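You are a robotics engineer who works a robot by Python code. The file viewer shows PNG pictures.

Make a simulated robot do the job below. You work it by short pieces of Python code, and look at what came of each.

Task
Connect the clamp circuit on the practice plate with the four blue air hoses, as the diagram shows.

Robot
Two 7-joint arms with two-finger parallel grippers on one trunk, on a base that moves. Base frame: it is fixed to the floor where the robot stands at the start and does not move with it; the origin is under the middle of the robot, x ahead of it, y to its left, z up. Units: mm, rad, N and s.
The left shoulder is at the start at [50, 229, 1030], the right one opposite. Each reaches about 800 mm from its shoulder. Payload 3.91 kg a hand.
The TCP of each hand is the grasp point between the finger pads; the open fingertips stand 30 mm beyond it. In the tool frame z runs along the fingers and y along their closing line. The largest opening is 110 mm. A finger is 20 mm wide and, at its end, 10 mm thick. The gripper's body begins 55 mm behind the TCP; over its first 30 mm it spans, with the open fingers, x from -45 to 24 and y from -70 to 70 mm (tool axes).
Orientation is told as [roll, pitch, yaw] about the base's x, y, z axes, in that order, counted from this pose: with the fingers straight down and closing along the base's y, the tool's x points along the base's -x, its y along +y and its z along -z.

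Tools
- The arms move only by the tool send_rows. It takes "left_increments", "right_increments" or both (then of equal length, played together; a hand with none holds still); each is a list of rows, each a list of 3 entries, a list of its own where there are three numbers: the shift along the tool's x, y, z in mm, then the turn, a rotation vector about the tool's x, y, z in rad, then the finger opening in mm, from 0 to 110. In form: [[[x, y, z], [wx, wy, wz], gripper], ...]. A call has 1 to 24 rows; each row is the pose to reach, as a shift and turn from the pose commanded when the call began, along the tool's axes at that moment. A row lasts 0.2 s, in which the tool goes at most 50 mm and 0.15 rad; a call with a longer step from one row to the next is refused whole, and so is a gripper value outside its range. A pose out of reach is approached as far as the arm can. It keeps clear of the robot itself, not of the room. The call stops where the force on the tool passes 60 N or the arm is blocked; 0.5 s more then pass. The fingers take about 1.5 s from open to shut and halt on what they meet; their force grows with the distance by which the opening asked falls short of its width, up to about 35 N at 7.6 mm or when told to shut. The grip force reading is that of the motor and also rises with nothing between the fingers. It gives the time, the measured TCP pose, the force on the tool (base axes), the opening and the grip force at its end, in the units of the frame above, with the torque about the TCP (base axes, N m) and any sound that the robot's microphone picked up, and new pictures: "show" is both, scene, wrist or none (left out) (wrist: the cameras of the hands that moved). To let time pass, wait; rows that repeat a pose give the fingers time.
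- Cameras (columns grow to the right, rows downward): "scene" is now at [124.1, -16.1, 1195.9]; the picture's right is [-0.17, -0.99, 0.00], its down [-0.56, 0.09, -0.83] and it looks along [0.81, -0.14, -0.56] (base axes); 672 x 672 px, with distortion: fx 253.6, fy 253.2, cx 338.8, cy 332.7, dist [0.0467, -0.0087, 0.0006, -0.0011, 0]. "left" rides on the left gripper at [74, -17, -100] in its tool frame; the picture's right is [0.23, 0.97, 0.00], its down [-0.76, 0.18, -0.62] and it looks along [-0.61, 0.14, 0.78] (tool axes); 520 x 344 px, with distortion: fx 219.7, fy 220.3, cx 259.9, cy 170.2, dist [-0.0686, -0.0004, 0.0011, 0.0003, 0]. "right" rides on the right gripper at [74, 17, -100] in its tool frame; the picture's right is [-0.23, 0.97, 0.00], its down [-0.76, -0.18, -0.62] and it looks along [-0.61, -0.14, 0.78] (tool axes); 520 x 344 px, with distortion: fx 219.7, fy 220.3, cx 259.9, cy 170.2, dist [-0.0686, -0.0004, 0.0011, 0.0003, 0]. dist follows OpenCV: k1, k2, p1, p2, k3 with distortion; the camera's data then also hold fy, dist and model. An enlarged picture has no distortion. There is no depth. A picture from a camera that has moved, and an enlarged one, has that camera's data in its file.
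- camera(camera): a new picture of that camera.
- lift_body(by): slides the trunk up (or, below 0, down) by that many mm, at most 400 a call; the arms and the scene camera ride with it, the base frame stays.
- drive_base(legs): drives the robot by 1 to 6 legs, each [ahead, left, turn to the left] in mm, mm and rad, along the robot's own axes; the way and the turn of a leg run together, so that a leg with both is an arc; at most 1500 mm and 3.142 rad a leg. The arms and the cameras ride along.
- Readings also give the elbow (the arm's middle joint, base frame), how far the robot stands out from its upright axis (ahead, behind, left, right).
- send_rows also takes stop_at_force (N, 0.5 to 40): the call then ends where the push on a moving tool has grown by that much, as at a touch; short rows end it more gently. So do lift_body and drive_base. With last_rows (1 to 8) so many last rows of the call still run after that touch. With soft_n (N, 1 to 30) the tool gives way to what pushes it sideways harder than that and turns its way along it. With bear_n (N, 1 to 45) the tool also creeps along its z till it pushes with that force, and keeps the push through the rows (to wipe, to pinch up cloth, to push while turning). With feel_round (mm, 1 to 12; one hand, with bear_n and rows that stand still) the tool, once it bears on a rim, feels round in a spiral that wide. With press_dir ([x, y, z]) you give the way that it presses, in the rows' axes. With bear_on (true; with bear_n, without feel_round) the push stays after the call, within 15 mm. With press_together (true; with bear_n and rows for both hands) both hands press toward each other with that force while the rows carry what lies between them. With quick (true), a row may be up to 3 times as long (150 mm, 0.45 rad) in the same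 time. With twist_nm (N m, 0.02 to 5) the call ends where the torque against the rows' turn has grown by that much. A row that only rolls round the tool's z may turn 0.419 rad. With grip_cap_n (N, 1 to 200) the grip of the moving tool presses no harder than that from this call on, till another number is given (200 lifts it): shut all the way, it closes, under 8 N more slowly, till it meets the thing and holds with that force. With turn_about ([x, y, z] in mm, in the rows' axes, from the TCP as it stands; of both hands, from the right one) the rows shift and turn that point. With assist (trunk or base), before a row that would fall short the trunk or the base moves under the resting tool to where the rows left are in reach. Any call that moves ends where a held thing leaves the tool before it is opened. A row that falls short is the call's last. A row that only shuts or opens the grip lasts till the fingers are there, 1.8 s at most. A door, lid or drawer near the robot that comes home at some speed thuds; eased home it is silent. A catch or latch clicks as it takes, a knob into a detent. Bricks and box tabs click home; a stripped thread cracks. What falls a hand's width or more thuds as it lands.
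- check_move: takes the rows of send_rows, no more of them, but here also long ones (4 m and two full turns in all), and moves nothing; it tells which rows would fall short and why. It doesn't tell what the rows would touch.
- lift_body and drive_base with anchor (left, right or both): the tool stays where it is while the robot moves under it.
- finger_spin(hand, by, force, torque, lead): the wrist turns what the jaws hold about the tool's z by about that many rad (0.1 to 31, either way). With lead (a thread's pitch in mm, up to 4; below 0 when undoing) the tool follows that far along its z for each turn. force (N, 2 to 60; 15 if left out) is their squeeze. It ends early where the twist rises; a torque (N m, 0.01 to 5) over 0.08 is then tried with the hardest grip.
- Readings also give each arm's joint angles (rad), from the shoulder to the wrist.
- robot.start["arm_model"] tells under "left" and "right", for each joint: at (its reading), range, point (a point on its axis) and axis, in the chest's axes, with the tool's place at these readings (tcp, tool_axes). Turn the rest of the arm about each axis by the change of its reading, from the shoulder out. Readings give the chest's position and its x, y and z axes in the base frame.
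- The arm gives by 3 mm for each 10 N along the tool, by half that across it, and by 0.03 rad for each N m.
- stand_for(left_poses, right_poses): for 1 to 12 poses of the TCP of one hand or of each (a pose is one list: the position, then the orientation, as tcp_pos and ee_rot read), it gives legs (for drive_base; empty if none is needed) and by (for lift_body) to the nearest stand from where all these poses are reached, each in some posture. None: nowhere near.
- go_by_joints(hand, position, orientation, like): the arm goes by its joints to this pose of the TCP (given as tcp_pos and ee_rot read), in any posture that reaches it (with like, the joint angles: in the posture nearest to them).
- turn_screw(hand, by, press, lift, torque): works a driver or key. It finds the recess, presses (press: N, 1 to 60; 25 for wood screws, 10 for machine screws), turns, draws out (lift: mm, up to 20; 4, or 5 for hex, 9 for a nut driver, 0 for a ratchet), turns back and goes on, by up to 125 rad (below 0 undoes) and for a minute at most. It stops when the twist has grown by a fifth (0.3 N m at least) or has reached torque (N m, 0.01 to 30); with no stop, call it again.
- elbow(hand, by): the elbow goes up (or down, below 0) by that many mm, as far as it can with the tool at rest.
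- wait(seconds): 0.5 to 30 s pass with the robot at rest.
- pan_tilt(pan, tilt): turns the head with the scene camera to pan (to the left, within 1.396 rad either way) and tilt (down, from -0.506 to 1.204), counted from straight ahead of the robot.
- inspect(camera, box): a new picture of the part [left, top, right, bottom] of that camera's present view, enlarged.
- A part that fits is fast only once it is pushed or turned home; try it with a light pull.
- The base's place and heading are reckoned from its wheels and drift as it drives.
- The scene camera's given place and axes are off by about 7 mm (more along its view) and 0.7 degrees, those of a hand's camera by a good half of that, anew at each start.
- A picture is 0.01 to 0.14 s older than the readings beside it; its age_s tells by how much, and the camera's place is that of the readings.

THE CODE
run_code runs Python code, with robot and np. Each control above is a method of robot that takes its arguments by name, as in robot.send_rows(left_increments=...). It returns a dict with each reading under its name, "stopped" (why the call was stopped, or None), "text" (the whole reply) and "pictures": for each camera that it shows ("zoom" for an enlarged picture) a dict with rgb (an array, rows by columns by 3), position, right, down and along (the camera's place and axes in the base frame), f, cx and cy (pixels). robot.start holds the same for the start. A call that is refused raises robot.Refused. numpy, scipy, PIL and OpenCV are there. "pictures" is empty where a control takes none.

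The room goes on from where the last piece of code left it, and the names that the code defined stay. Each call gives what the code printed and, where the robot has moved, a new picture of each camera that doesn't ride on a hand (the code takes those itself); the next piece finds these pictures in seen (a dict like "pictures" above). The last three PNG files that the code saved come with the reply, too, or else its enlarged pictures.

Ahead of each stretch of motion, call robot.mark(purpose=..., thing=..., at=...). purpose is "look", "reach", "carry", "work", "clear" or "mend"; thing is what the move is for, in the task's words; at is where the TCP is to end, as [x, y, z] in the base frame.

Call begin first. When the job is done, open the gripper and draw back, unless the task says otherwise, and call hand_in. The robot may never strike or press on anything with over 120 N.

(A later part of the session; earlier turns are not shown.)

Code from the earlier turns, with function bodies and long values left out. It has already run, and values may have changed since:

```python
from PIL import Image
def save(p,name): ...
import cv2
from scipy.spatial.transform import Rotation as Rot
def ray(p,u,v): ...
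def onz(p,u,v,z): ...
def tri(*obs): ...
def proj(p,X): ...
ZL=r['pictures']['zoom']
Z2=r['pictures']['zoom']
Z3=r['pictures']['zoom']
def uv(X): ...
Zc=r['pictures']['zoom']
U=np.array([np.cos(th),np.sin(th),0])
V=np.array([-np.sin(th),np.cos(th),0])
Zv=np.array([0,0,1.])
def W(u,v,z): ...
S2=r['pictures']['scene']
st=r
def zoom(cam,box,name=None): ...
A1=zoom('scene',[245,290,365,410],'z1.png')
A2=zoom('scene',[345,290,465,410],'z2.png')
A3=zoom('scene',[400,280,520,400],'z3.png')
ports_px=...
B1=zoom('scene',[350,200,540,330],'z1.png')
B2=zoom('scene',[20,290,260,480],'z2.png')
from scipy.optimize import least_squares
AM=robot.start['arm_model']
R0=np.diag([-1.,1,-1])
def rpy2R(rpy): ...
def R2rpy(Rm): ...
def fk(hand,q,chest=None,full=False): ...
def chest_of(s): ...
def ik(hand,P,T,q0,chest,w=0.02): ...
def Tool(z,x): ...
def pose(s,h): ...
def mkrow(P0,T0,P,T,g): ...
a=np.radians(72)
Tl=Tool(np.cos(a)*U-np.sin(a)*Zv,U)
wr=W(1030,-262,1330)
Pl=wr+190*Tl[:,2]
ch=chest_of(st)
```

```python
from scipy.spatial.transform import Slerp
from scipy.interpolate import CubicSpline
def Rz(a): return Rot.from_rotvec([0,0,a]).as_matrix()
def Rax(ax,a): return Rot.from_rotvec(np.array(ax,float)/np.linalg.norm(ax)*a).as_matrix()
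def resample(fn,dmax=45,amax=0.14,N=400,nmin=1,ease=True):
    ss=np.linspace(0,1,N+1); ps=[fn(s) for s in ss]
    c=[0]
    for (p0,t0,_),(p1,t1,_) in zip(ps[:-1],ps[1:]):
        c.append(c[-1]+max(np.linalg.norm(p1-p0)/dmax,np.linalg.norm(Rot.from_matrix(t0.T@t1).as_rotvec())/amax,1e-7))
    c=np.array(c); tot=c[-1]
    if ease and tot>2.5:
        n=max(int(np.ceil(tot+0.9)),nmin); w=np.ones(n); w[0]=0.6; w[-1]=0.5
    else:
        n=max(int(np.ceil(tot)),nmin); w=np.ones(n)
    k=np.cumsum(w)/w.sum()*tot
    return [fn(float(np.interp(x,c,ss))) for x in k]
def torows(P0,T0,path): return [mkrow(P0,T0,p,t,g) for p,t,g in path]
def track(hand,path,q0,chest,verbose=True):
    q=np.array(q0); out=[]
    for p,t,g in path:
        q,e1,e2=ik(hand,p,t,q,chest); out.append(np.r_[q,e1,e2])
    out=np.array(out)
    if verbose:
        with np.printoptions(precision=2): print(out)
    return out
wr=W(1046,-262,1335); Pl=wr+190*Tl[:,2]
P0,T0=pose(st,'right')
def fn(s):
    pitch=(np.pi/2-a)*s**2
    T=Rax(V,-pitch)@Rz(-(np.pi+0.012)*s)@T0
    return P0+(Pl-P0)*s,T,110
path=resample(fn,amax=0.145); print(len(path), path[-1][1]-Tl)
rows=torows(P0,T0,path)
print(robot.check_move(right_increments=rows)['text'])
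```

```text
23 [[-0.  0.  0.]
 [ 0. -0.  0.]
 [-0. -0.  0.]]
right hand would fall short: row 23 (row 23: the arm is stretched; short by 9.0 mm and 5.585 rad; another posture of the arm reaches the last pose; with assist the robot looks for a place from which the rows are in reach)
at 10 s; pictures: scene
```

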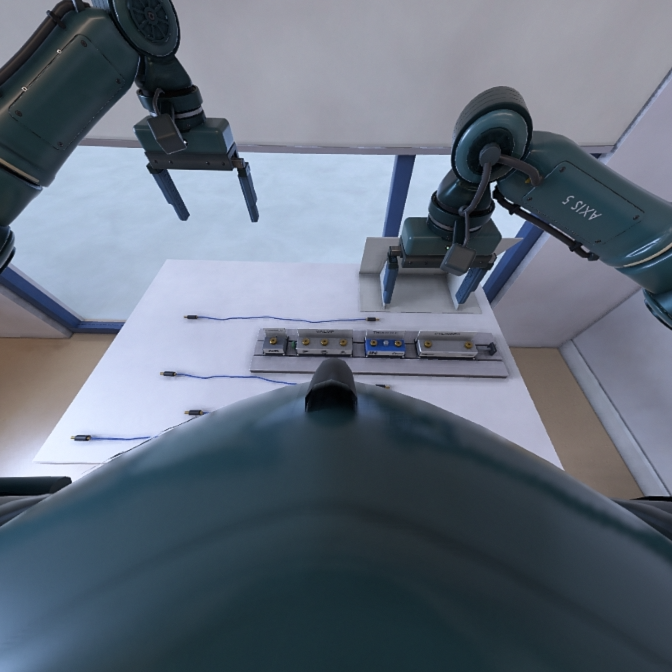

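```python
def torows(P0,T0,path):
    rows=[]; prev=np.zeros(3)
    for p,t,g in path:
        r=mkrow(P0,T0,p,t,g); w=np.array(r[1]); n=np.linalg.norm(w)
        if n>1e-6:
            w2=w*(n-2*np.pi)/n
            if np.linalg.norm(w2-prev)<np.linalg.norm(w-prev): w=w2
        r[1]=w.tolist(); prev=w; rows.append(r)
    return rows
wr=W(1036,-262,1335); Pl=wr+190*Tl[:,2]
path=resample(fn,amax=0.14); print(len(path))
rows=torows(P0,T0,path)
w=np.array([r[1] for r in rows]); print(np.round(np.linalg.norm(np.diff(w,axis=0),axis=1),3).tolist())
print(robot.check_move(right_increments=rows)['text'])
```

```text
24
[0.137, 0.137, 0.137, 0.137, 0.137, 0.137, 0.137, 0.137, 0.137, 0.137, 0.137, 0.138, 0.138, 0.138, 0.138, 0.138, 0.138, 0.139, 0.139, 0.14, 0.141, 0.142, 0.072]
every row is in reach
at 10 s; pictures: scene
```

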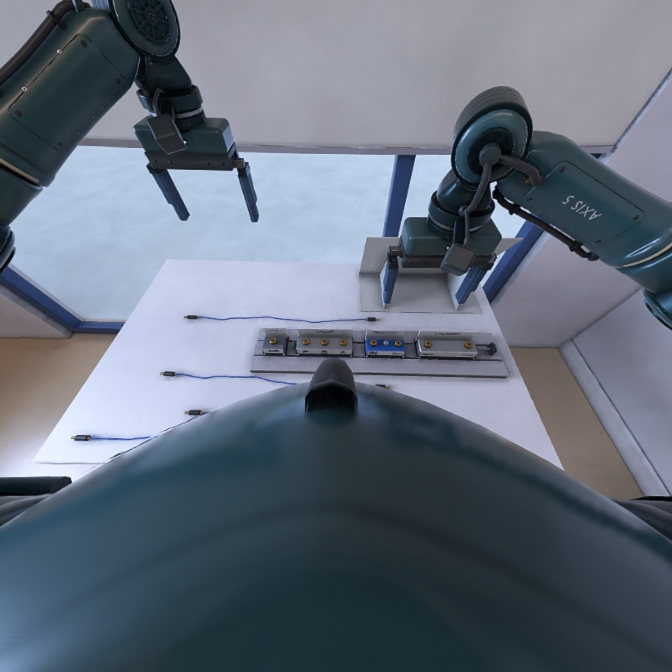

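```python
def cam(c,name=None):
    p=robot.camera(camera=c)['pictures'][c]
    if name: save(p,name)
    return p
def tiles(c,k=3):
    # enlarged tiles of a hand camera's view
    out=[]
    w,h=520/k,344/k
    for j in range(k):
        for i in range(k):
            out.append(zoom(c,[i*w,j*h,(i+1)*w,(j+1)*h]))
    return out
L1=cam('left','l.png'); R1=cam('right','r.png')
L1t=tiles('left'); R1t=tiles('right')
robot.mark(purpose='look',thing='diagram',at=Pl.tolist())
st=robot.send_rows(right_increments=rows,show='wrist'); print(st['text'])
R2=st['pictures']['right']; save(R2,'r2.png')
```

```text
t: 15.6
left_tcp_pos: [901.5, -219.9, 1207.3]
left_ee_rot: [0.001, 0.001, -0.444]
left_wrist_force: [0.0, 0.7, -0.5]
left_torque: [-0.02, -0.02, 0.0]
left_gripper_width: 110.0
left_grip_force: 0.1
left_joint angles: [1.508, 0.59, -1.08, 1.422, 1.442, -2.012, 0.791]
left_elbow: [791.2, 31.1, 1267.6]
right_tcp_pos: [868.0, -715.1, 1153.3]
right_ee_rot: [-0.002, 0.315, 2.683]
right_wrist_force: [0.1, -0.6, 0.2]
right_torque: [-0.04, 0.01, -0.02]
right_gripper_width: 110.0
right_grip_force: 0.0
right_joint angles: [1.6, 0.29, -1.316, 0.522, -1.859, 1.419, 0.234]
right_elbow: [528.2, -602.5, 1295.8]
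right joints allow a turn about the tool's z of: [2.793, -3.142]
trunk travel left (down, up): [-501.0, 2.0]
robot x, y, heading: [344.6, -181.2, -0.444]
stands out: [766.0, 295.0, 461.0, 360.0]
chest position: [339.7, -183.5, 1280.1]
chest axes: [[0.9036, -0.4283, 0.0], [0.4283, 0.9036, -0.0001], [0.0, 0.0001, 1.0]]
head pan, tilt: [0.0, 0.949]
at 16 s; pictures: scene, l.png, r.png, r2.png
```

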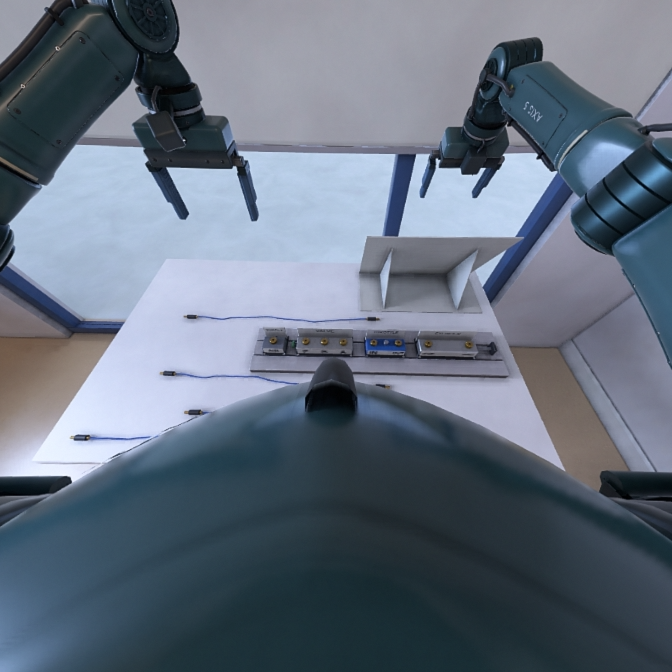

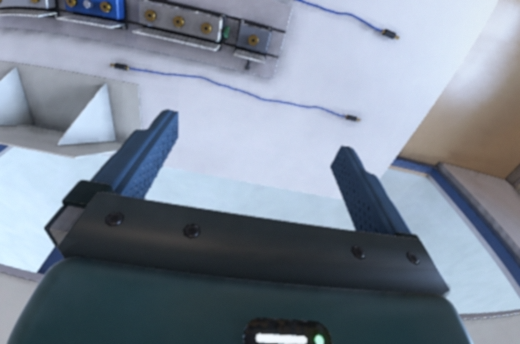

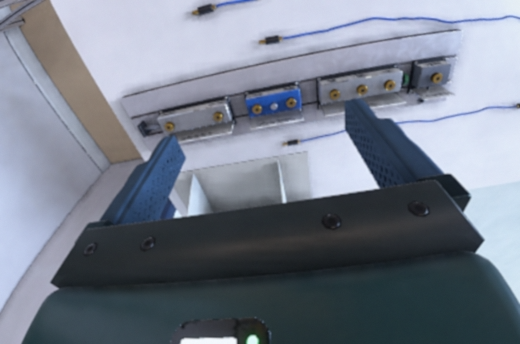

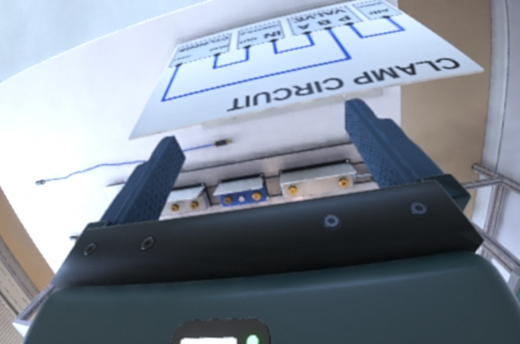

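```python
D1=zoom('right',[130,0,300,112]); D2=zoom('right',[250,0,420,112]); D3=zoom('right',[120,0,490,145])
def warp(p,O,ex,ey,w,h,s):
    jj,ii=np.meshgrid(np.arange(w),np.arange(h))
    X=O+jj[...,None]*s*ex+ii[...,None]*s*ey-p['position']
    z=X@p['along']; mx=p['f']*(X@p['right'])/z+p['cx']; my=p.get('fy',p['f'])*(X@p['down'])/z+p['cy']
    return cv2.remap(p['rgb'],mx.astype(np.float32),my.astype(np.float32),cv2.INTER_CUBIC)
O=W(1085,-510,1026); ex=V; ey=(166*U-270*Zv)/317
i1=warp(D1,O,ex,ey,1100,850,0.42); i2=warp(D2,O,ex,ey,1100,850,0.42); i3=warp(D3,O,ex,ey,1100,850,0.42)
im=np.where(i1.sum(2,keepdims=True)>0,i1,np.where(i2.sum(2,keepdims=True)>0,i2,i3))
Image.fromarray(im).save('diag.png')
Image.fromarray(D1['rgb'][::-1,::-1]).resize((1040,688),Image.BICUBIC).save('d1.png'); Image.fromarray(D2['rgb'][::-1,::-1]).resize((1040,688),Image.BICUBIC).save('d2.png')
R2t=tiles('right')
```

```text
at 16 s; pictures: diag.png, d1.png, d2.png
```

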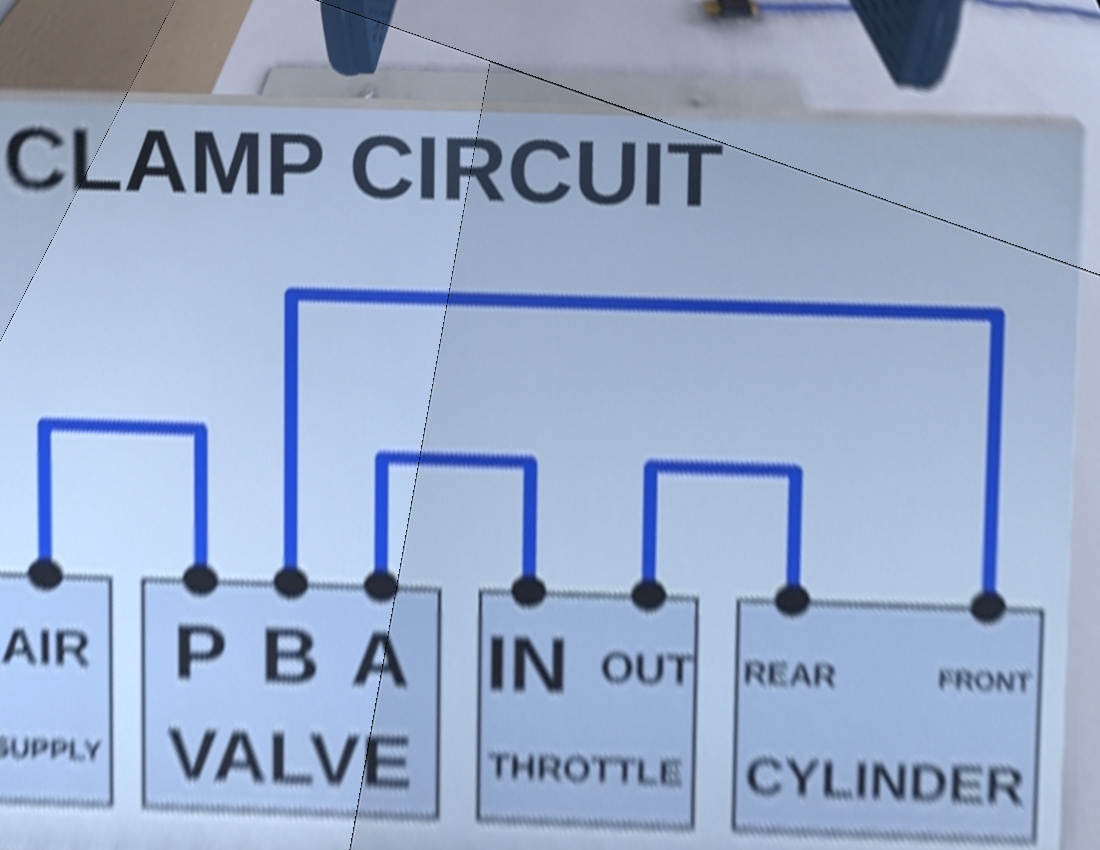

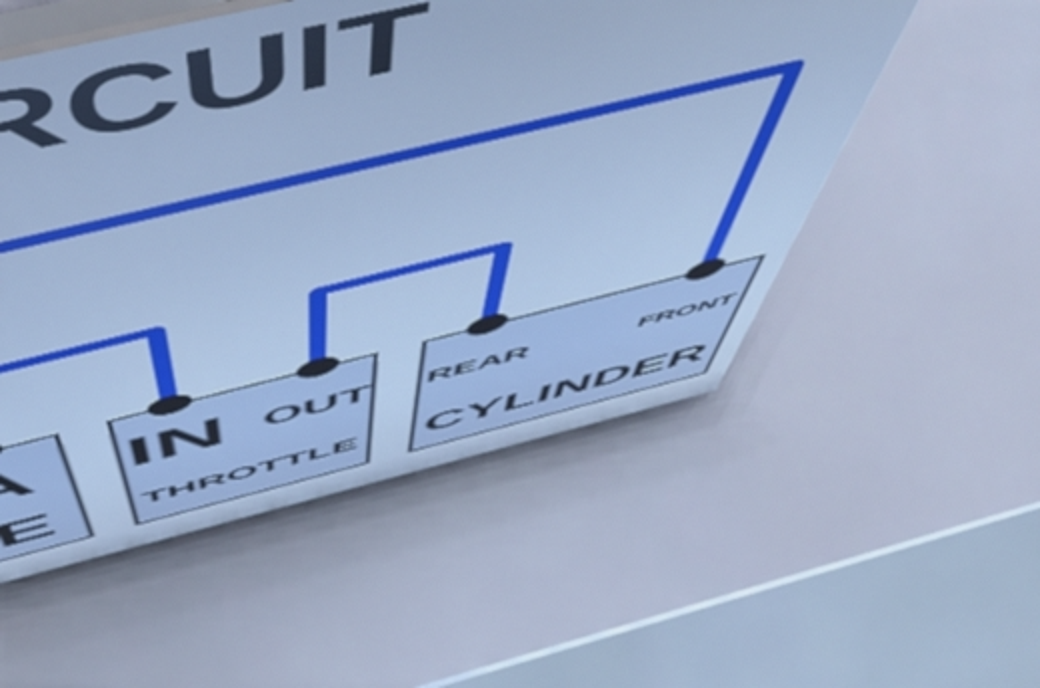

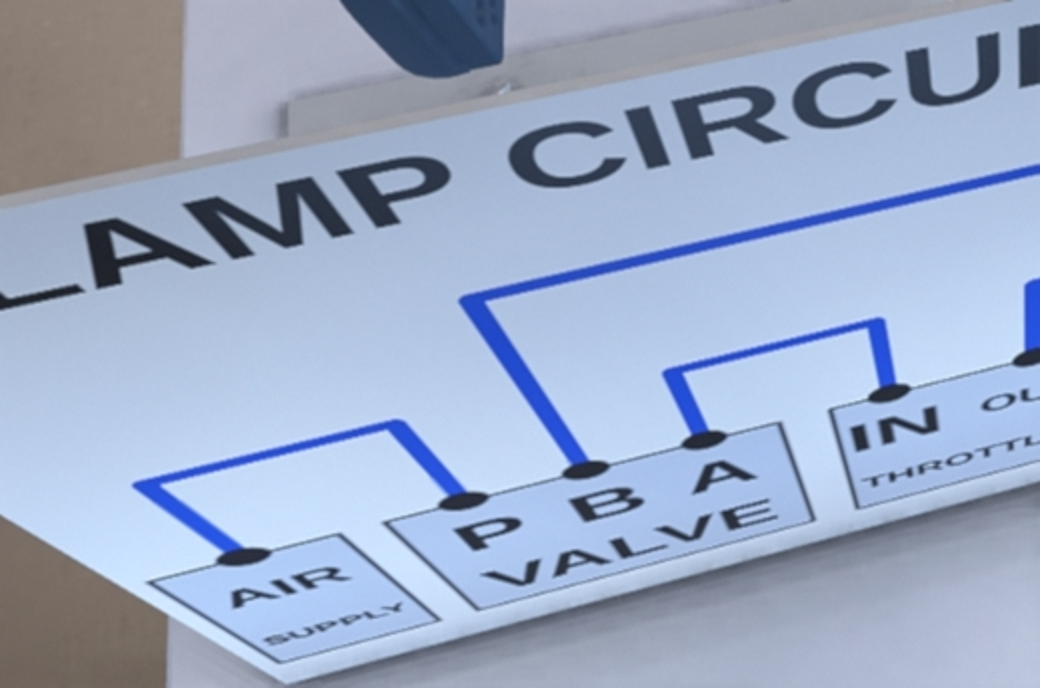

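```python
def mosaic(ps,name,cols=2):
    ims=[p['rgb'] for p in ps]; h=max(i.shape[0] for i in ims); w=max(i.shape[1] for i in ims)
    rows_=(len(ims)+cols-1)//cols; M=np.zeros((rows_*h,cols*w,3),np.uint8)
    for k,i in enumerate(ims): M[(k//cols)*h:(k//cols)*h+i.shape[0],(k%cols)*w:(k%cols)*w+i.shape[1]]=i
    Image.fromarray(M).save(name); return w,h
print(mosaic(R1t[:6],'m1.png',3))
print(mosaic(L1t[:3],'m2.png',3))
print(mosaic(R2t[3:6],'m3.png',3))
```

```text
(520, 347)
(520, 347)
(520, 347)
at 16 s; pictures: m1.png, m2.png, m3.png
```

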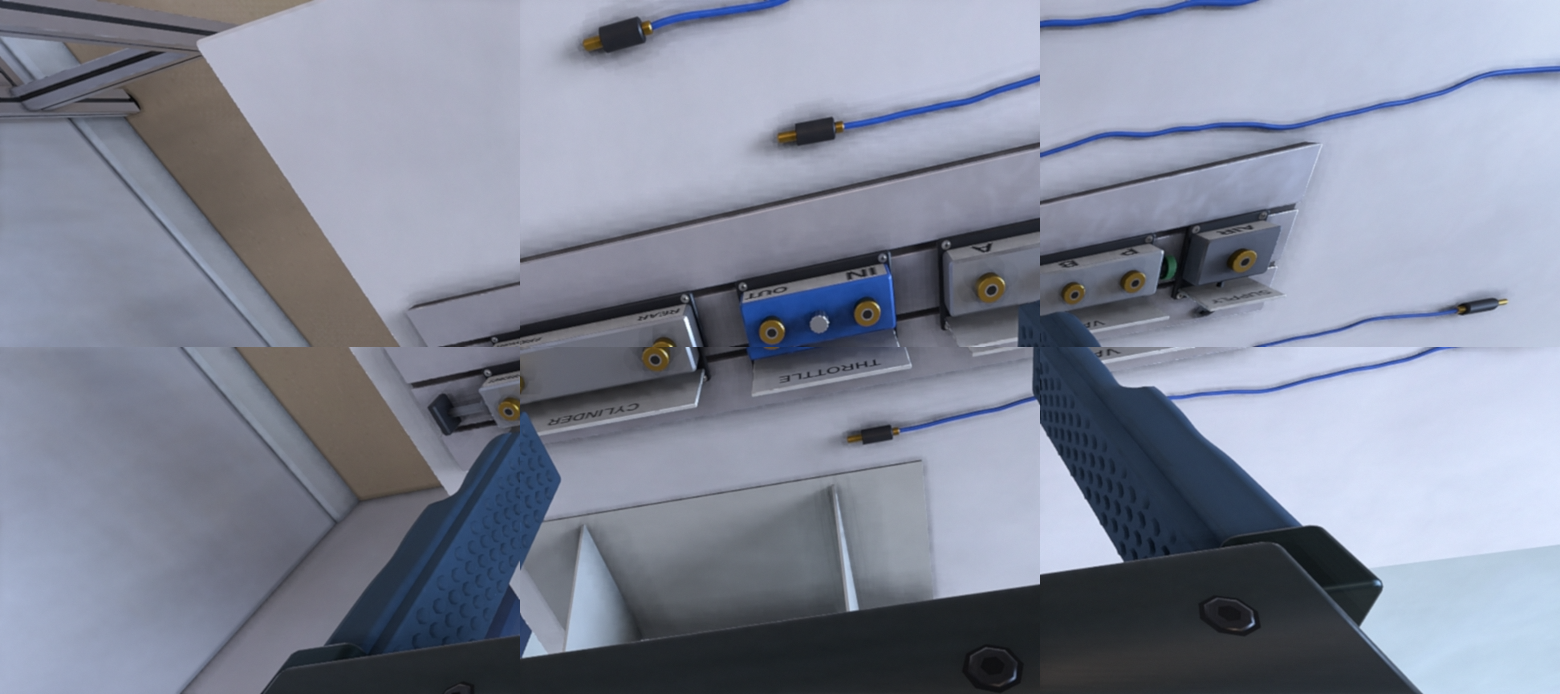

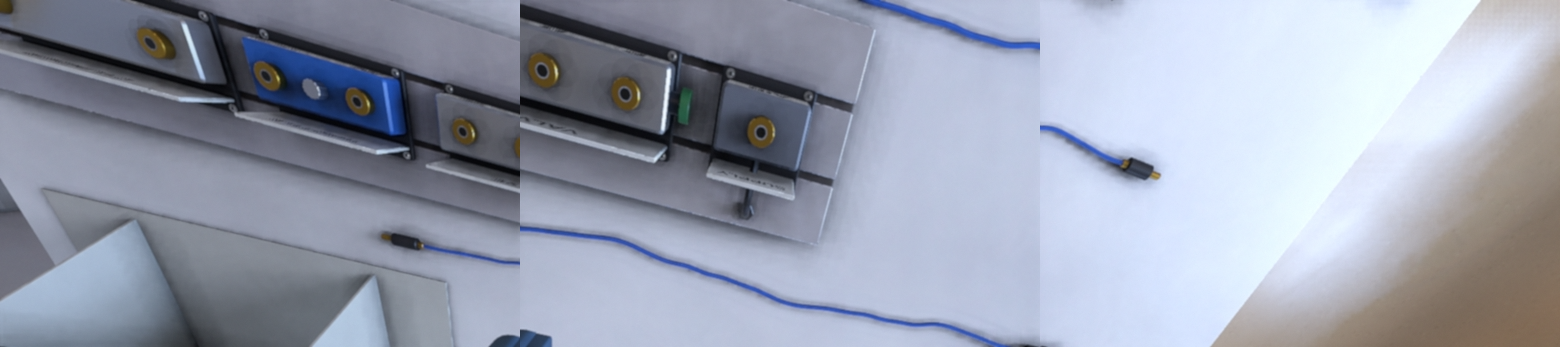

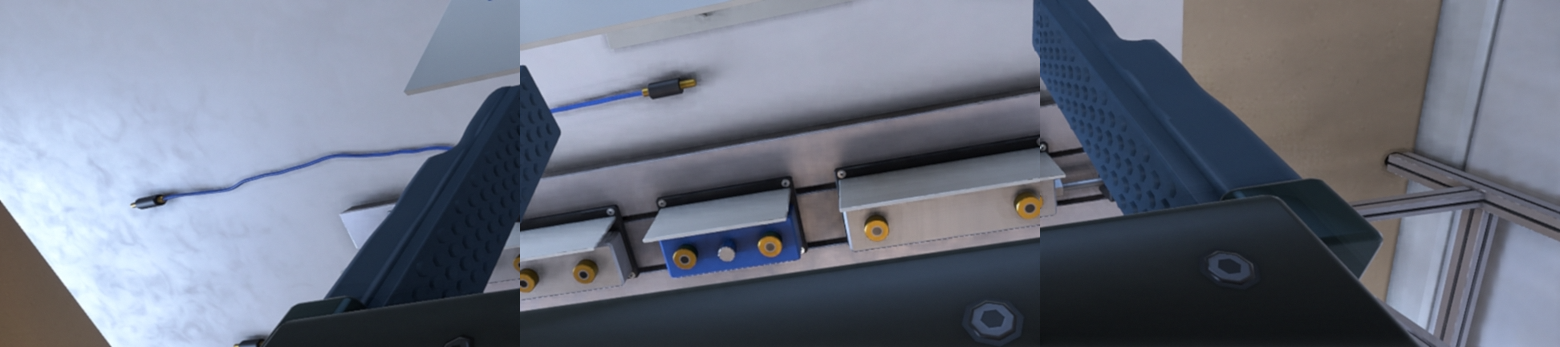

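```python
from scipy import ndimage as ndi
def holec(p,u,v,rad=14,k=4):
    im=p['rgb']; u0,v0=int(round(u)),int(round(v))
    pad=rad+2; imp=np.pad(im,((pad,pad),(pad,pad),(0,0)),mode='edge')
    c=imp[v0+pad-rad:v0+pad+rad+1,u0+pad-rad:u0+pad+rad+1].astype(np.float32)
    c=cv2.resize(c,None,fx=k,fy=k,interpolation=cv2.INTER_CUBIC)
    y=(c[...,0]-c[...,2])/(c[...,0]+c[...,2]+20)
    m=y<0.5*np.percentile(y,85)
    lab,n=ndi.label(m); l=lab[int((v-v0+rad+.5)*k),int((u-u0+rad+.5)*k)]
    mm=lab==l
    if l==0 or mm[0].any() or mm[-1].any() or mm[:,0].any() or mm[:,-1].any(): return (u,v,None)
    cy,cx=ndi.center_of_mass(mm)
    return ((cx+.5)/k-.5+u0-rad,(cy+.5)/k-.5+v0-rad,2*np.sqrt(mm.sum()/np.pi)/k)
OBS=[]  # (camera,picture,name,u,v,sigma_px)
def addport(c,p,n,u,v,rad=14):
    a,b,d=holec(p,u,v,rad); OBS.append((c,p,n,a,b,0.5 if d else 1.2)); print(c,n,round(a-u,1),round(b-v,1),d and round(d,1),end=' | ')
for k,(p,u,v) in ports_px.items(): addport('scene',p,k,u,v,20)
for n,t,u,v in (('OUT',1,771,333),('IN',1,868,314),('A',1,990,290),('B',2,1075,295),('P',2,1136,283),('AIR',2,1245,262),('REAR',4,655,360),('FRONT',3,508,412)):
    addport('right',R1t[t],n,u-520*(t%3),v-347*(t//3))
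for n,t,u,v in (('REAR',0,151,43),('OUT',0,265,76),('IN',0,357,102),('A',0,462,132),('B',1,542,71),('P',1,625,94),('AIR',1,761,133)):
    addport('left',L1t[t],n,u-520*(t%3),v-347*(t//3))
for n,u,v in (('A',584,273),('IN',684,259),('OUT',769,246),('REAR',877,230),('FRONT',1030,208)):
    addport('right',R2t[4],n,u-520,v)
for c,p,n,u,v in (('scene',A2,'H1R',152,163.5),('right',R1t[4],'H1R',877-520,434-347),('left',L1t[0],'H1R',404,241),('right',R2t[4],'H1R',665-520,88),
                  ('scene',B2,'H1L',471,137),('right',R1t[2],'H1L',1479-1040,306),('right',R2t[3],'H1L',150,202),
                  ('scene',B2,'H2L',407,303),('left',L1t[2],'H2L',1140-1040,169),
                  ('right',R1t[1],'H2R',814-520,131),('right',R1t[1],'H3R',622-520,35),('scene',B2,'H3L',482,416),('scene',B2,'H4L',168,484)):
    OBS.append((c,p,n,u,v,1.2))
CAL={c:np.zeros(6) for c in ('scene','left','right')}
def corr(p,c,x=None):
    x=CAL[c] if x is None else x
    M=np.c_[p['right'],p['down'],p['along']]; u_,_,vt=np.linalg.svd(M); M=u_@vt
    M2=M@Rot.from_rotvec(x[3:]).as_matrix()
    q=dict(p); q['position']=p['position']+M@x[:3]; q['right'],q['down'],q['along']=M2.T
    return q
PORTS=['AIR','P','B','A','IN','OUT','REAR','FRONT']
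PTS={}
def bundle(extra=None,verbose=True):
    names=sorted({o[2] for o in OBS})
    for n in names:
        if n not in PTS:
            o=[o for o in OBS if o[2]==n][0]; PTS[n]=onz(o[1],o[3],o[4],810 if n in PORTS else 750)
    cams=['scene','left','right']
    x0=np.r_[np.concatenate([CAL[c] for c in cams]),np.concatenate([PTS[n] for n in names])]
    def f(x,split=False):
        C={c:x[6*i:6*i+6] for i,c in enumerate(cams)}; Pn={n:x[18+3*i:21+3*i] for i,n in enumerate(names)}
        r=[]
        for c,p,n,u,v,s in OBS:
            q=corr(p,c,C[c]); s2=np.hypot(s,p['f']*0.0012)
            r+=list((proj(q,Pn[n])-[u,v])/s2)
        k=len(r)
        for c in cams:
            sc=1 if c=='scene' else 0.6
            r+=list(C[c][:3]/(np.array([4,4,7])*sc))+list(C[c][3:]/(0.007*sc))
        hs=[n for n in names if n[0]=='H']; zm=np.mean([Pn[n][2] for n in hs])
        r+=[(Pn[n][2]-zm)/0.5 for n in hs]
        if extra: r+=list(extra(C,Pn))
        return np.array(r)
    s=least_squares(f,x0,x_scale=np.r_[np.tile([1,1,1,.002,.002,.002],3),np.ones(3*len(names))],loss='soft_l1',f_scale=2)
    x=s.x
    for i,c in enumerate(cams): CAL[c]=x[6*i:6*i+6]
    for i,n in enumerate(names): PTS[n]=x[18+3*i:21+3*i]
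    cov=np.linalg.pinv(s.jac.T@s.jac); sd=np.sqrt(np.diag(cov))
    if verbose:
        for c in cams: print(c,CAL[c][:3],np.degrees(CAL[c][3:]).round(2).tolist())
        for i,n in enumerate(names): print(n,uv(PTS[n]),sd[18+3*i:21+3*i])
        r=f(x)[:2*len(OBS)].reshape(-1,2); print('rms',np.sqrt((r**2).mean()),[(o[0],o[2],rr.round(1).tolist()) for o,rr in zip(OBS,r) if np.abs(rr).max()>2])
print(); bundle()
```

```text
scene AIR 0.2 -0.6 16.5 | scene P -0.4 -0.5 16.5 | scene B -0.1 -0.9 16.5 | scene A 0.3 -0.8 16.5 | scene IN 0.5 -0.6 16.5 | scene OUT -0.1 -0.8 16.6 | scene REAR -0.6 -0.6 16.6 | scene FRONT -0.0 -1.1 16.6 | right OUT 0.3 -0.4 12.7 | right IN -1.1 0.0 13.1 | right A 1.1 -0.1 13.8 | right B -0.7 -0.3 9.8 | right P -1.1 -0.0 10.1 | right AIR -0.4 -0.4 10.6 | right REAR -0.4 -0.5 13.2 | right FRONT -0.0 -0.4 10.1 | left REAR -1.3 -0.1 13.7 | left OUT 0.4 -0.5 12.8 | left IN -0.6 -0.6 12.2 | left A 0.1 -0.7 11.8 | left B -0.3 -0.8 16.7 | left P -0.4 -0.3 16.2 | left AIR -0.6 -0.9 15.6 | right A -0.9 1.5 10.3 | right IN 0.2 0.3 10.5 | right OUT 0.7 0.7 10.3 | right REAR -0.4 0.8 10.6 | right FRONT -0.4 -0.0 11.5 | 
scene [  0.6   0.1 -17.8] [-0.02, -0.04, -0.22]
left [ 0.4 -0.9 -0.4] [0.09, -0.19, 0.25]
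right [3.1 1.2 5.5] [-0.66, -0.22, -0.51]
A [895.6 -21.8 809.7] [1.  1.2 4.6]
AIR [896.6 183.9 810.3] [1.9 2.4 4.7]
B [895.9  33.5 809.9] [1.2 1.5 4.6]
FRONT [ 893.3 -386.2  809.7] [1.  1.3 4.6]
H1L [1023.3  488.3  755.1] [3.9 4.4 5.2]
H1R [1025.7 -118.4  755.1] [1.3 0.8 5.2]
H2L [812.6 478.1 755.2] [3.1 5.2 5.2]
H2R [ 779.7 -128.5  755.1] [1.3 1.4 5.2]
H3L [702.5 365.8 755.1] [2.8 4.7 5.2]
H3R [ 701.5 -239.8  755.1] [1.8 1.4 5.2]
H4L [639.6 613.9 755.1] [3.7 7.2 5.2]
IN [ 895.2 -111.2  809.6] [0.8 0.8 4.5]
OUT [ 894.8 -183.5  809.6] [0.7 0.6 4.6]
P [896.1  88.7 810.1] [1.4 1.8 4.6]
REAR [ 894.3 -269.8  809.4] [0.7 0.7 4.6]
rms 0.2413767797617207 []
at 16 s; pictures: none, as the robot has not moved
```

```python
BETA=np.radians(18)
def pickpose(c,d,beta=BETA,off=26.0):
    d=np.array(d,float); d[2]=0; d/=np.linalg.norm(d)
    T=Tool(np.sin(beta)*d-np.cos(beta)*Zv,-d)
    return c-off*T[:,2],T
def insT(psi,beta=BETA):
    # psi: yaw of the fingers from straight ahead, to the left
    d=Rz(psi)@U
    return Tool(np.cos(beta)*d-np.sin(beta)*Zv,Zv)
def inspose(port,psi,h=14,off=26.0):
    T=insT(psi); return port+h*Zv-off*T[:,2],T
PTS['H4R']=W(640,10,755)
def chest_at(u,v,z,yaw=-0.444): return (W(u,v,z),Rz(yaw))
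def best(hand,P,T,ch):
    rg=np.array(AM[hand]['range']); res=[]
    sg=1 if hand=='left' else -1
    for q0 in ([1.3,0.6,-1.1,1.5,1.5*sg,-1.5*sg,0],[1.0,0.6,-0.8,1.5,1.5*sg,-1.0*sg,-2*sg],[1.0,0.6,-0.8,1.5,1.5*sg,-1.0*sg,2*sg]):
        q,e1,e2=ik(hand,P,T,q0,ch,w=0.05); res.append((e1+100*e2>2,-np.min(np.minimum(q-rg[:,0],rg[:,1]-q)),q,e1,e2))
    res.sort(key=lambda r:(r[0],r[1])); return res[0]
for (su,sv,sz) in ((387,120,1050),(387,120,1130)):
    ch=chest_at(su,sv,sz); print('stand',su,sv,sz)
    for n in ('H1L','H1R','H2L','H2R','H3L','H3R','H4L','H4R'):
        h='left' if n[2]=='L' else 'right'
        b=best(h,*pickpose(PTS[n],V if h=='left' else -V),ch); print(' ',n,np.round(b[2],2).tolist(),round(b[3],1),round(b[4],2))
    for n,h,psi in (('A','left',-.5),('IN','right',.5),('OUT','left',-.5),('REAR','right',.3),('AIR','left',-.5),('P','right',.5),('B','left',-.1),('FRONT','right',0)):
        b=best(h,*inspose(PTS[n],psi),ch); print(' ',n,np.round(b[2],2).tolist(),round(b[3],1),round(b[4],2))
```

```text
stand 387 120 1050
  H1L [1.36, 0.36, -1.32, 0.52, 1.01, -1.53, 1.73] 0.0 0.0
  H1R [1.42, 0.2, -1.58, 0.59, -1.91, 1.55, -1.15] 0.0 0.0
  H2L [1.0, 1.03, -1.14, 1.87, 1.05, -1.8, 2.31] 0.0 0.0
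  H2R [1.31, 0.87, -1.57, 2.03, -1.93, 1.76, -0.39] 0.0 0.0
  H3L [0.94, 0.9, -1.23, 2.3, 1.08, -1.99, 2.84] 0.0 0.0
  H3R [1.09, 1.36, -1.41, 2.31, -2.03, 1.67, -0.59] 0.0 0.0
  H4L [1.15, 1.81, -1.56, 2.25, 1.1, -1.36, 2.12] 0.0 0.0
  H4R [1.36, 0.41, -1.75, 2.29, -1.78, 1.8, 0.36] 0.0 0.0
  A [0.89, 0.13, -1.41, 1.75, -0.21, -1.09, -1.93] 0.0 0.0
  IN [0.73, 1.34, -1.22, 2.12, -0.33, -0.3, -1.55] 0.0 0.0
  OUT [1.06, -0.4, -1.59, 1.1, -0.16, -1.02, -1.71] 0.1 0.0
  REAR [0.6, 1.59, -1.17, 1.95, -1.28, -0.24, -0.45] 0.0 0.0
  AIR [1.42, 0.77, -1.99, 2.13, -0.28, -0.89, -1.34] 0.0 0.0
  P [-0.05, -0.4, -0.1, 2.12, -2.86, 1.01, -0.67] 0.3 0.01
  B [1.07, 0.07, -1.63, 1.75, -0.19, -1.58, -1.57] 0.0 0.0
  FRONT [0.47, 1.67, -1.09, 1.82, -1.03, -0.36, -0.51] 0.0 0.0
stand 387 120 1130
  H1L [1.27, 0.17, -1.31, 0.14, 1.0, -1.28, 1.61] 1.3 0.02
  H1R [1.28, 0.01, -1.47, 0.18, -2.03, 1.37, -1.31] 0.4 0.01
  H2L [0.87, 0.97, -1.2, 1.76, 0.93, -1.64, 2.32] 0.0 0.0
  H2R [1.25, 0.82, -1.75, 1.92, -2.05, 1.57, -0.37] 0.0 0.0
  H3L [0.76, 0.87, -1.29, 2.17, 0.84, -1.85, 2.78] 0.0 0.0
  H3R [0.98, 1.27, -1.55, 2.18, -2.21, 1.5, -0.54] 0.0 0.0
  H4L [0.95, 1.67, -1.63, 2.13, 0.93, -1.16, 2.27] 0.0 0.0
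  H4R [1.31, 0.37, -1.98, 2.17, -1.96, 1.61, 0.35] 0.0 0.0
  A [0.73, 0.12, -1.43, 1.57, -0.42, -0.92, -1.84] 0.0 0.0
  IN [0.95, 1.22, -1.68, 1.94, -1.02, -0.42, -0.89] 0.0 0.0
  OUT [0.87, -0.4, -1.58, 0.93, -0.41, -0.82, -1.63] 3.6 0.05
  REAR [0.41, 1.42, -1.11, 1.77, -1.53, -0.35, -0.31] 0.0 0.0
  AIR [0.25, 0.56, -0.8, 1.95, -0.11, -0.56, -2.43] 0.0 0.0
  P [0.51, 0.63, -1.14, 1.94, -0.35, -0.69, -1.98] 0.0 0.0
  B [0.93, 0.06, -1.69, 1.57, -0.35, -1.45, -1.47] 0.0 0.0
  FRONT [0.5, 1.49, -1.26, 1.65, -1.25, -0.46, -0.37] 0.0 0.0
at 16 s; pictures: none, as the robot has not moved
```

```python
S3=cam('scene')
C1=zoom('scene',[340,220,440,320],'z1.png')
for c,p,n,u,v in (('right',R2t[3],'bTL',406,93),('right',R1t[4],'baseL',921-520,461-347),('left',L1t[0],'baseL',447,282),('scene',A2,'baseL',86,120),
   ('right',R2t[4],'signT_L',644-520,241),('right',R1t[4],'signT_L',910-520,363-347),('scene',A2,'signT_L',124,220),
   ('right',R1t[2],'plateNL',1322-1040,144),('left',L1t[1],'plateNL',875-520,30),('scene',A1,'plateNL',26,447),
   ('scene',B1,'bTL',60,234)):
    OBS.append((c,p,n,u,v,1.5))
bundle()
```

```text
scene [  0.8   0.4 -18.1] [-0.01, -0.06, -0.18]
left [ 0.5 -0.9 -0.7] [0.08, -0.17, 0.26]
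right [3.1 1.1 5.4] [-0.66, -0.23, -0.52]
A [895.5 -21.8 809.5] [1.  1.2 4.5]
AIR [896.5 184.1 810.1] [1.8 2.4 4.7]
B [895.8  33.6 809.7] [1.2 1.5 4.5]
FRONT [ 893.3 -386.3  809.3] [1.  1.3 4.5]
H1L [1023.4  488.6  755. ] [3.9 4.4 5.2]
H1R [1025.7 -118.4  755. ] [1.3 0.8 5.2]
H2L [812.6 478.6 755. ] [3.1 5.2 5.2]
H2R [ 779.6 -128.5  755. ] [1.3 1.4 5.2]
H3L [702.5 366.3 755. ] [2.8 4.7 5.2]
H3R [ 701.3 -239.9  755. ] [1.8 1.4 5.2]
H4L [639.8 614.8 755. ] [3.7 7.1 5.2]
IN [ 895.1 -111.2  809.4] [0.8 0.8 4.5]
OUT [ 894.7 -183.5  809.4] [0.6 0.6 4.5]
P [896.1  88.8 809.9] [1.4 1.8 4.6]
REAR [ 894.2 -269.9  809.1] [0.7 0.7 4.6]
bTL [1106.8  -82.5 1013.1] [1.6 1.3 3.5]
baseL [1067.9  -80.6  745.4] [2.5 1.8 6.2]
plateNL [822.4 249.7 765.8] [2.  3.2 5.2]
signT_L [926.  -90.6 828.6] [1.2 1.  4.6]
rms 0.3039807538800577 []
at 16 s; pictures: z1.png
```

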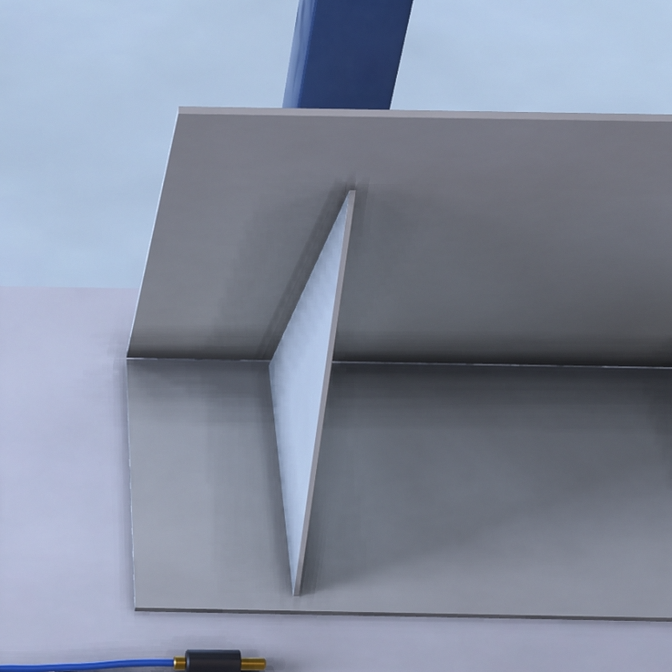

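```python
def lerpfn(P0,T0,P1,T1,g0,g1,bulge=np.zeros(3)):
    w=Rot.from_matrix(T1@T0.T).as_rotvec()
    def fn(s): return P0+(P1-P0)*s+bulge*4*s*(1-s),Rot.from_rotvec(w*s).as_matrix()@T0,g0+(g1-g0)*s
    return fn
def resample2(fns,dmax=45,amax=0.14,N=200,nmin=1):
    ss=np.linspace(0,1,N+1); c=np.zeros(N)
    for fn in fns:
        ps=[fn(s) for s in ss]
        c=np.maximum(c,[max(np.linalg.norm(b[0]-a[0])/dmax,np.linalg.norm(Rot.from_matrix(a[1].T@b[1]).as_rotvec())/amax,1e-7) for a,b in zip(ps[:-1],ps[1:])])
    c=np.r_[0,np.cumsum(c)]; tot=c[-1]
    if tot>2.5 or nmin>2:
        n=max(int(np.ceil(tot+0.9)),nmin); w=np.ones(n); w[0]=0.6; w[-1]=0.5
    else: n=max(int(np.ceil(tot)),nmin); w=np.ones(n)
    k=np.cumsum(w)/w.sum()*tot
    return [[fn(float(np.interp(x,c,ss))) for x in k] for fn in fns]
def plan(fns,**kw):
    hs=list(fns); ps=resample2([fns[h] for h in hs],**kw)
    return {h+'_increments':torows(*fns[h](0)[:2],p) for h,p in zip(hs,ps)}
def brief(s):
    print('t',s['t'],'stopped',s['stopped'],'chest',uv(np.array(s['chest position'])))
    for h in ('left','right'):
        print(' ',h,uv(np.array(s[h+'_tcp_pos'])),s[h+'_ee_rot'],'F',uv(np.array(s[h+'_wrist_force'])),'M',s[h+'_torque'],'w',s[h+'_gripper_width'],'g',s[h+'_grip_force'],'q',s[h+'_joint angles'],'elb',uv(np.array(s[h+'_elbow'])))
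    known=('t:','left_','right_','trunk','robot x','stands','chest','head')
    for l in s['text'].split('\n'):
        if not l.startswith(known): print('  >',l)
PL,TL=pickpose(PTS['H1L'],V); PR,TR=pickpose(PTS['H1R'],-V)
sh=W(15,166,-255)
hl=PL-90*TL[:,2]-25*U-sh; hr=PR-90*TR[:,2]-25*U-sh
print(uv(hl),uv(hr))
a_=plan({'left':lerpfn(*pose(st,'left'),hl,TL,110,36),'right':lerpfn(*pose(st,'right'),hr,TR,110,36)})
print(len(a_['left_increments'])); c=robot.check_move(**a_); print(c['text'])
if 'every row' in c['text'] and 'short' not in c['text']:
    robot.mark(purpose='reach',thing='far blue air hose',at=(hr+sh).tolist())
    st=robot.send_rows(**a_,show='wrist'); brief(st)
    L3=st['pictures']['left']; R3=st['pictures']['right']; mosaic([L3,R3],'m1.png')
```

```text
[ 983.4  286.7 1120.3] [ 985.7 -248.5 1120.3]
13
every row is in reach
t 18.6 stopped None chest [ 385.5  -14.7 1280.8]
  left [ 982.2  288.4 1121.5] [0.001, -0.313, 1.116] F [-0.1  0.  -0.8] M [0.03, -0.02, 0.03] w 36.5 g 0.1 q [1.571, 0.52, -1.487, 1.031, 1.248, -1.787, 2.028] elb [ 708.7  353.4 1284.3]
  right [ 986.5 -250.8 1121.6] [0.004, -0.318, -2.02] F [-0.5  0.3  0.1] M [-0.01, -0.02, 0.02] w 36.4 g 0.1 q [1.578, 0.424, -1.508, 1.038, -1.866, 1.81, -0.99] elb [ 728.2 -352.2 1286.2]
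  > left joints allow a turn about the tool's z of: [5.061, -1.047]
  > right joints allow a turn about the tool's z of: [4.014, -1.92]
at 19 s; pictures: scene, m1.png
```

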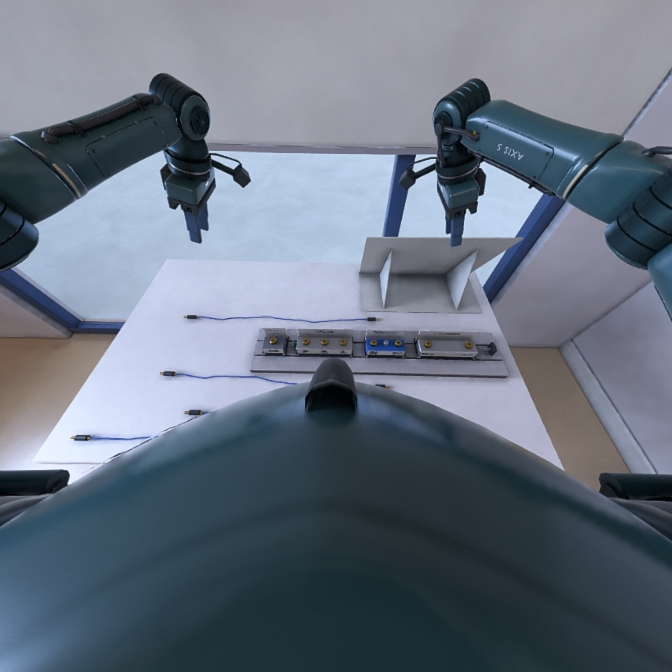

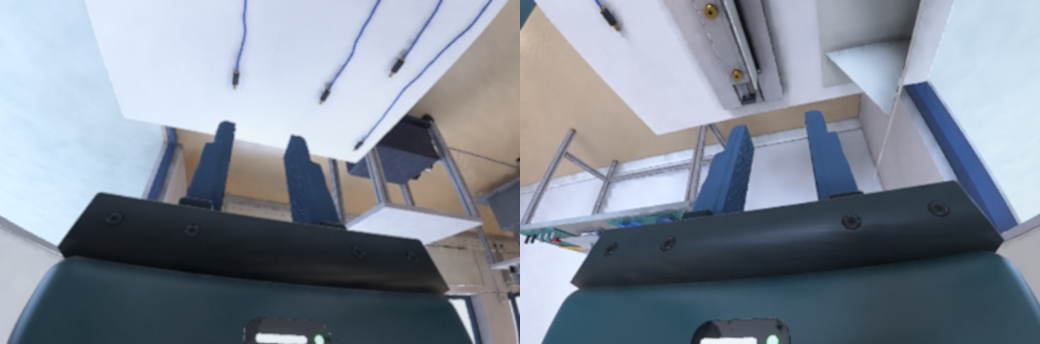

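```python
def zat(c,X,half=45,p0=None):
    p0=p0 or cam(c); u,v=proj(corr(p0,c),X); Wd,Hd=(672,672) if c=='scene' else (520,344)
    hw=half; hh=half*Hd/Wd
    u=np.clip(u,hw,Wd-hw); v=np.clip(v,hh,Hd-hh)
    return zoom(c,[u-hw,v-hh,u+hw,v+hh])
def marked(p,c,Xs,col=(255,0,0)):
    im=p['rgb'].copy()
    for X in Xs:
        u,v=proj(corr(p,c),X)
        if np.isfinite(u) and abs(u)<5000 and abs(v)<5000: cv2.circle(im,(int(round(u*16)),int(round(v*16))),24,col,-1,cv2.LINE_AA,4)
    q=dict(p); q['rgb']=im; return q
zs=[('left',n,zat('left',PTS[n],p0=L3)) for n in ('H1L','H2L','H3L','H4L')]+[('right',n,zat('right',PTS[n],p0=R3)) for n in ('H3R','REAR','FRONT')]
mosaic([marked(p,c,[PTS[n]]) for c,n,p in zs],'m1.png',3)
for c,n,p in zs: print(n,proj(corr(p,c),PTS[n]),p['rgb'].shape)
print('table corners',uv(onz(corr(L3,'left'),356,162,746)),uv(onz(corr(R3,'right'),657-520,133,746)))
```

```text
H1L [265.2 178.4] (347, 520, 3)
H2L [252.6 178.1] (347, 520, 3)
H3L [244.7 183.5] (347, 520, 3)
H4L [255.6 177.2] (347, 520, 3)
H3R [282.8 134.6] (347, 520, 3)
REAR [264.1  85. ] (347, 520, 3)
FRONT [267.1 178.6] (347, 520, 3)
table corners [589.2 695.4 746. ] [ 590.8 -532.   746. ]
at 19 s; pictures: m1.png
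```

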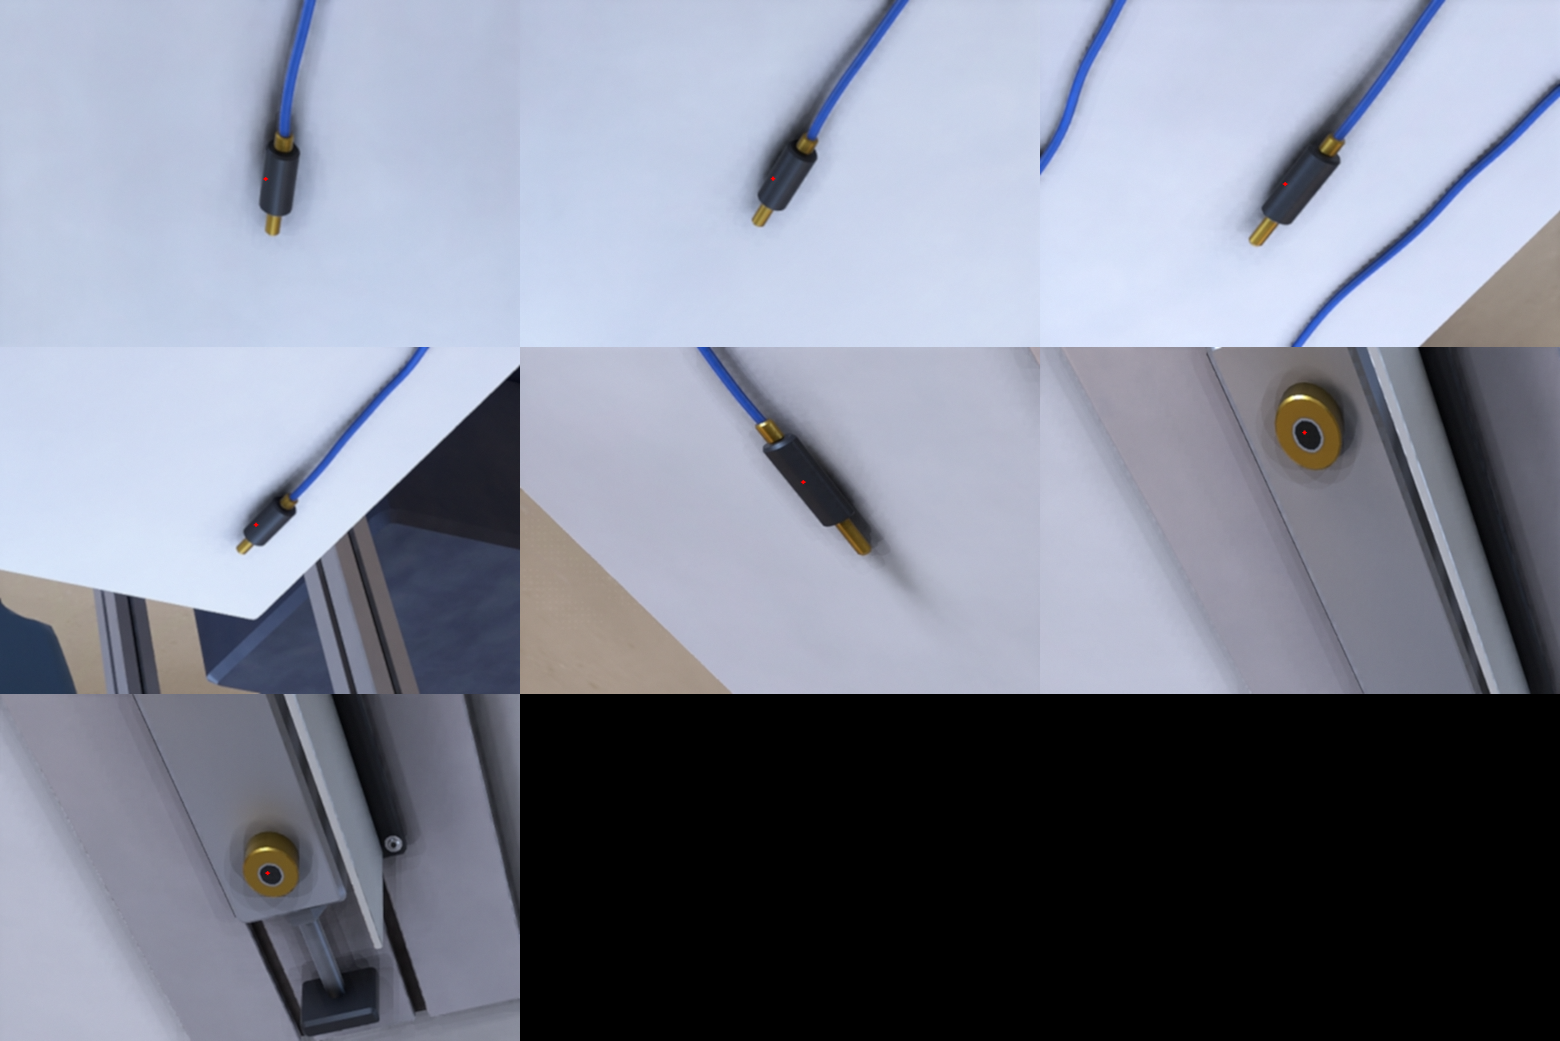

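```python
for i,(n,u,v) in enumerate((('H1L',279,178),('H2L',788-520,175),('H3L',1301-1040,184),('H4L',270,522-347),('H3R',809-520,480-347))):
    OBS.append((zs[i][0],zs[i][2],n,u,v,1.5))
addport('right',zs[5][2],'REAR',1308-1040,435-347,26); addport('right',zs[6][2],'FRONT',270,874-694,22); print()
bundle()
robot.mark(purpose='reach',thing='far blue air hose',at=(hr+W(8,166,-255)).tolist())
st=robot.drive_base(legs=[[10,166,0]]); brief(st)
```

```text
right REAR -0.5 -0.3 33.7 | right FRONT 0.3 0.4 25.8 | 
scene [  1.   -0.1 -17.6] [0.11, 0.04, -0.36]
left [-0.9 -1.3 -2.6] [0.04, -0.22, 0.09]
right [2.2 2.7 4.1] [-0.74, -0.15, -0.69]
A [894.8 -23.2 814.4] [0.4 0.5 1.7]
AIR [895.5 181.5 814.4] [0.7 0.8 2. ]
B [895.1  31.8 814.3] [0.5 0.6 1.9]
FRONT [ 893.8 -385.7  814.6] [0.5 0.6 1.8]
H1L [1020.3  483.7  759.9] [1.  1.1 1.7]
H1R [1024.7 -119.   759.9] [0.7 0.8 1.7]
H2L [811.4 472.2 759.8] [1.  1.2 1.7]
H2R [ 780.1 -129.8  759.8] [1.  1.  1.8]
H3L [702.2 361.6 759.8] [1.3 1.2 1.7]
H3R [ 703.1 -240.7  759.6] [0.8 0.7 1.7]
H4L [639.3 606.2 759.8] [1.4 1.8 1.7]
IN [ 894.7 -112.1  814.4] [0.4 0.5 1.7]
OUT [ 894.4 -184.   814.5] [0.4 0.5 1.8]
P [895.2  86.7 814.4] [0.6 0.6 1.9]
REAR [ 894.3 -270.1  814.4] [0.4 0.4 1.8]
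bTL [1105.1  -82.8 1016.6] [1.2 1.1 2. ]
baseL [1066.3  -81.4  751.2] [2.  1.6 3.6]
plateNL [821.6 246.3 770.3] [1.  1.2 2.9]
signT_L [925.3 -91.5 833.5] [1.  0.8 2.3]
rms 0.3517855267101167 []
t 20.9 stopped None chest [ 392.4  152.  1280.4]
  left [ 988.6  457.1 1122.2] [0.001, -0.312, 1.115] F [-0.3 -0.   0. ] M [0.05, 0.02, -0.01] w 36.5 g 0.1 q [1.571, 0.52, -1.487, 1.031, 1.248, -1.787, 2.025] elb [ 717.5  523.  1282.7]
  right [ 995.1  -81.1 1121.4] [0.004, -0.318, -2.023] F [ 0.2 -0.4  0.5] M [-0.03, -0.04, 0.0] w 36.4 g 0.1 q [1.578, 0.424, -1.508, 1.035, -1.866, 1.81, -0.988] elb [ 741.  -181.9 1283.3]
at 21 s; pictures: scene
```

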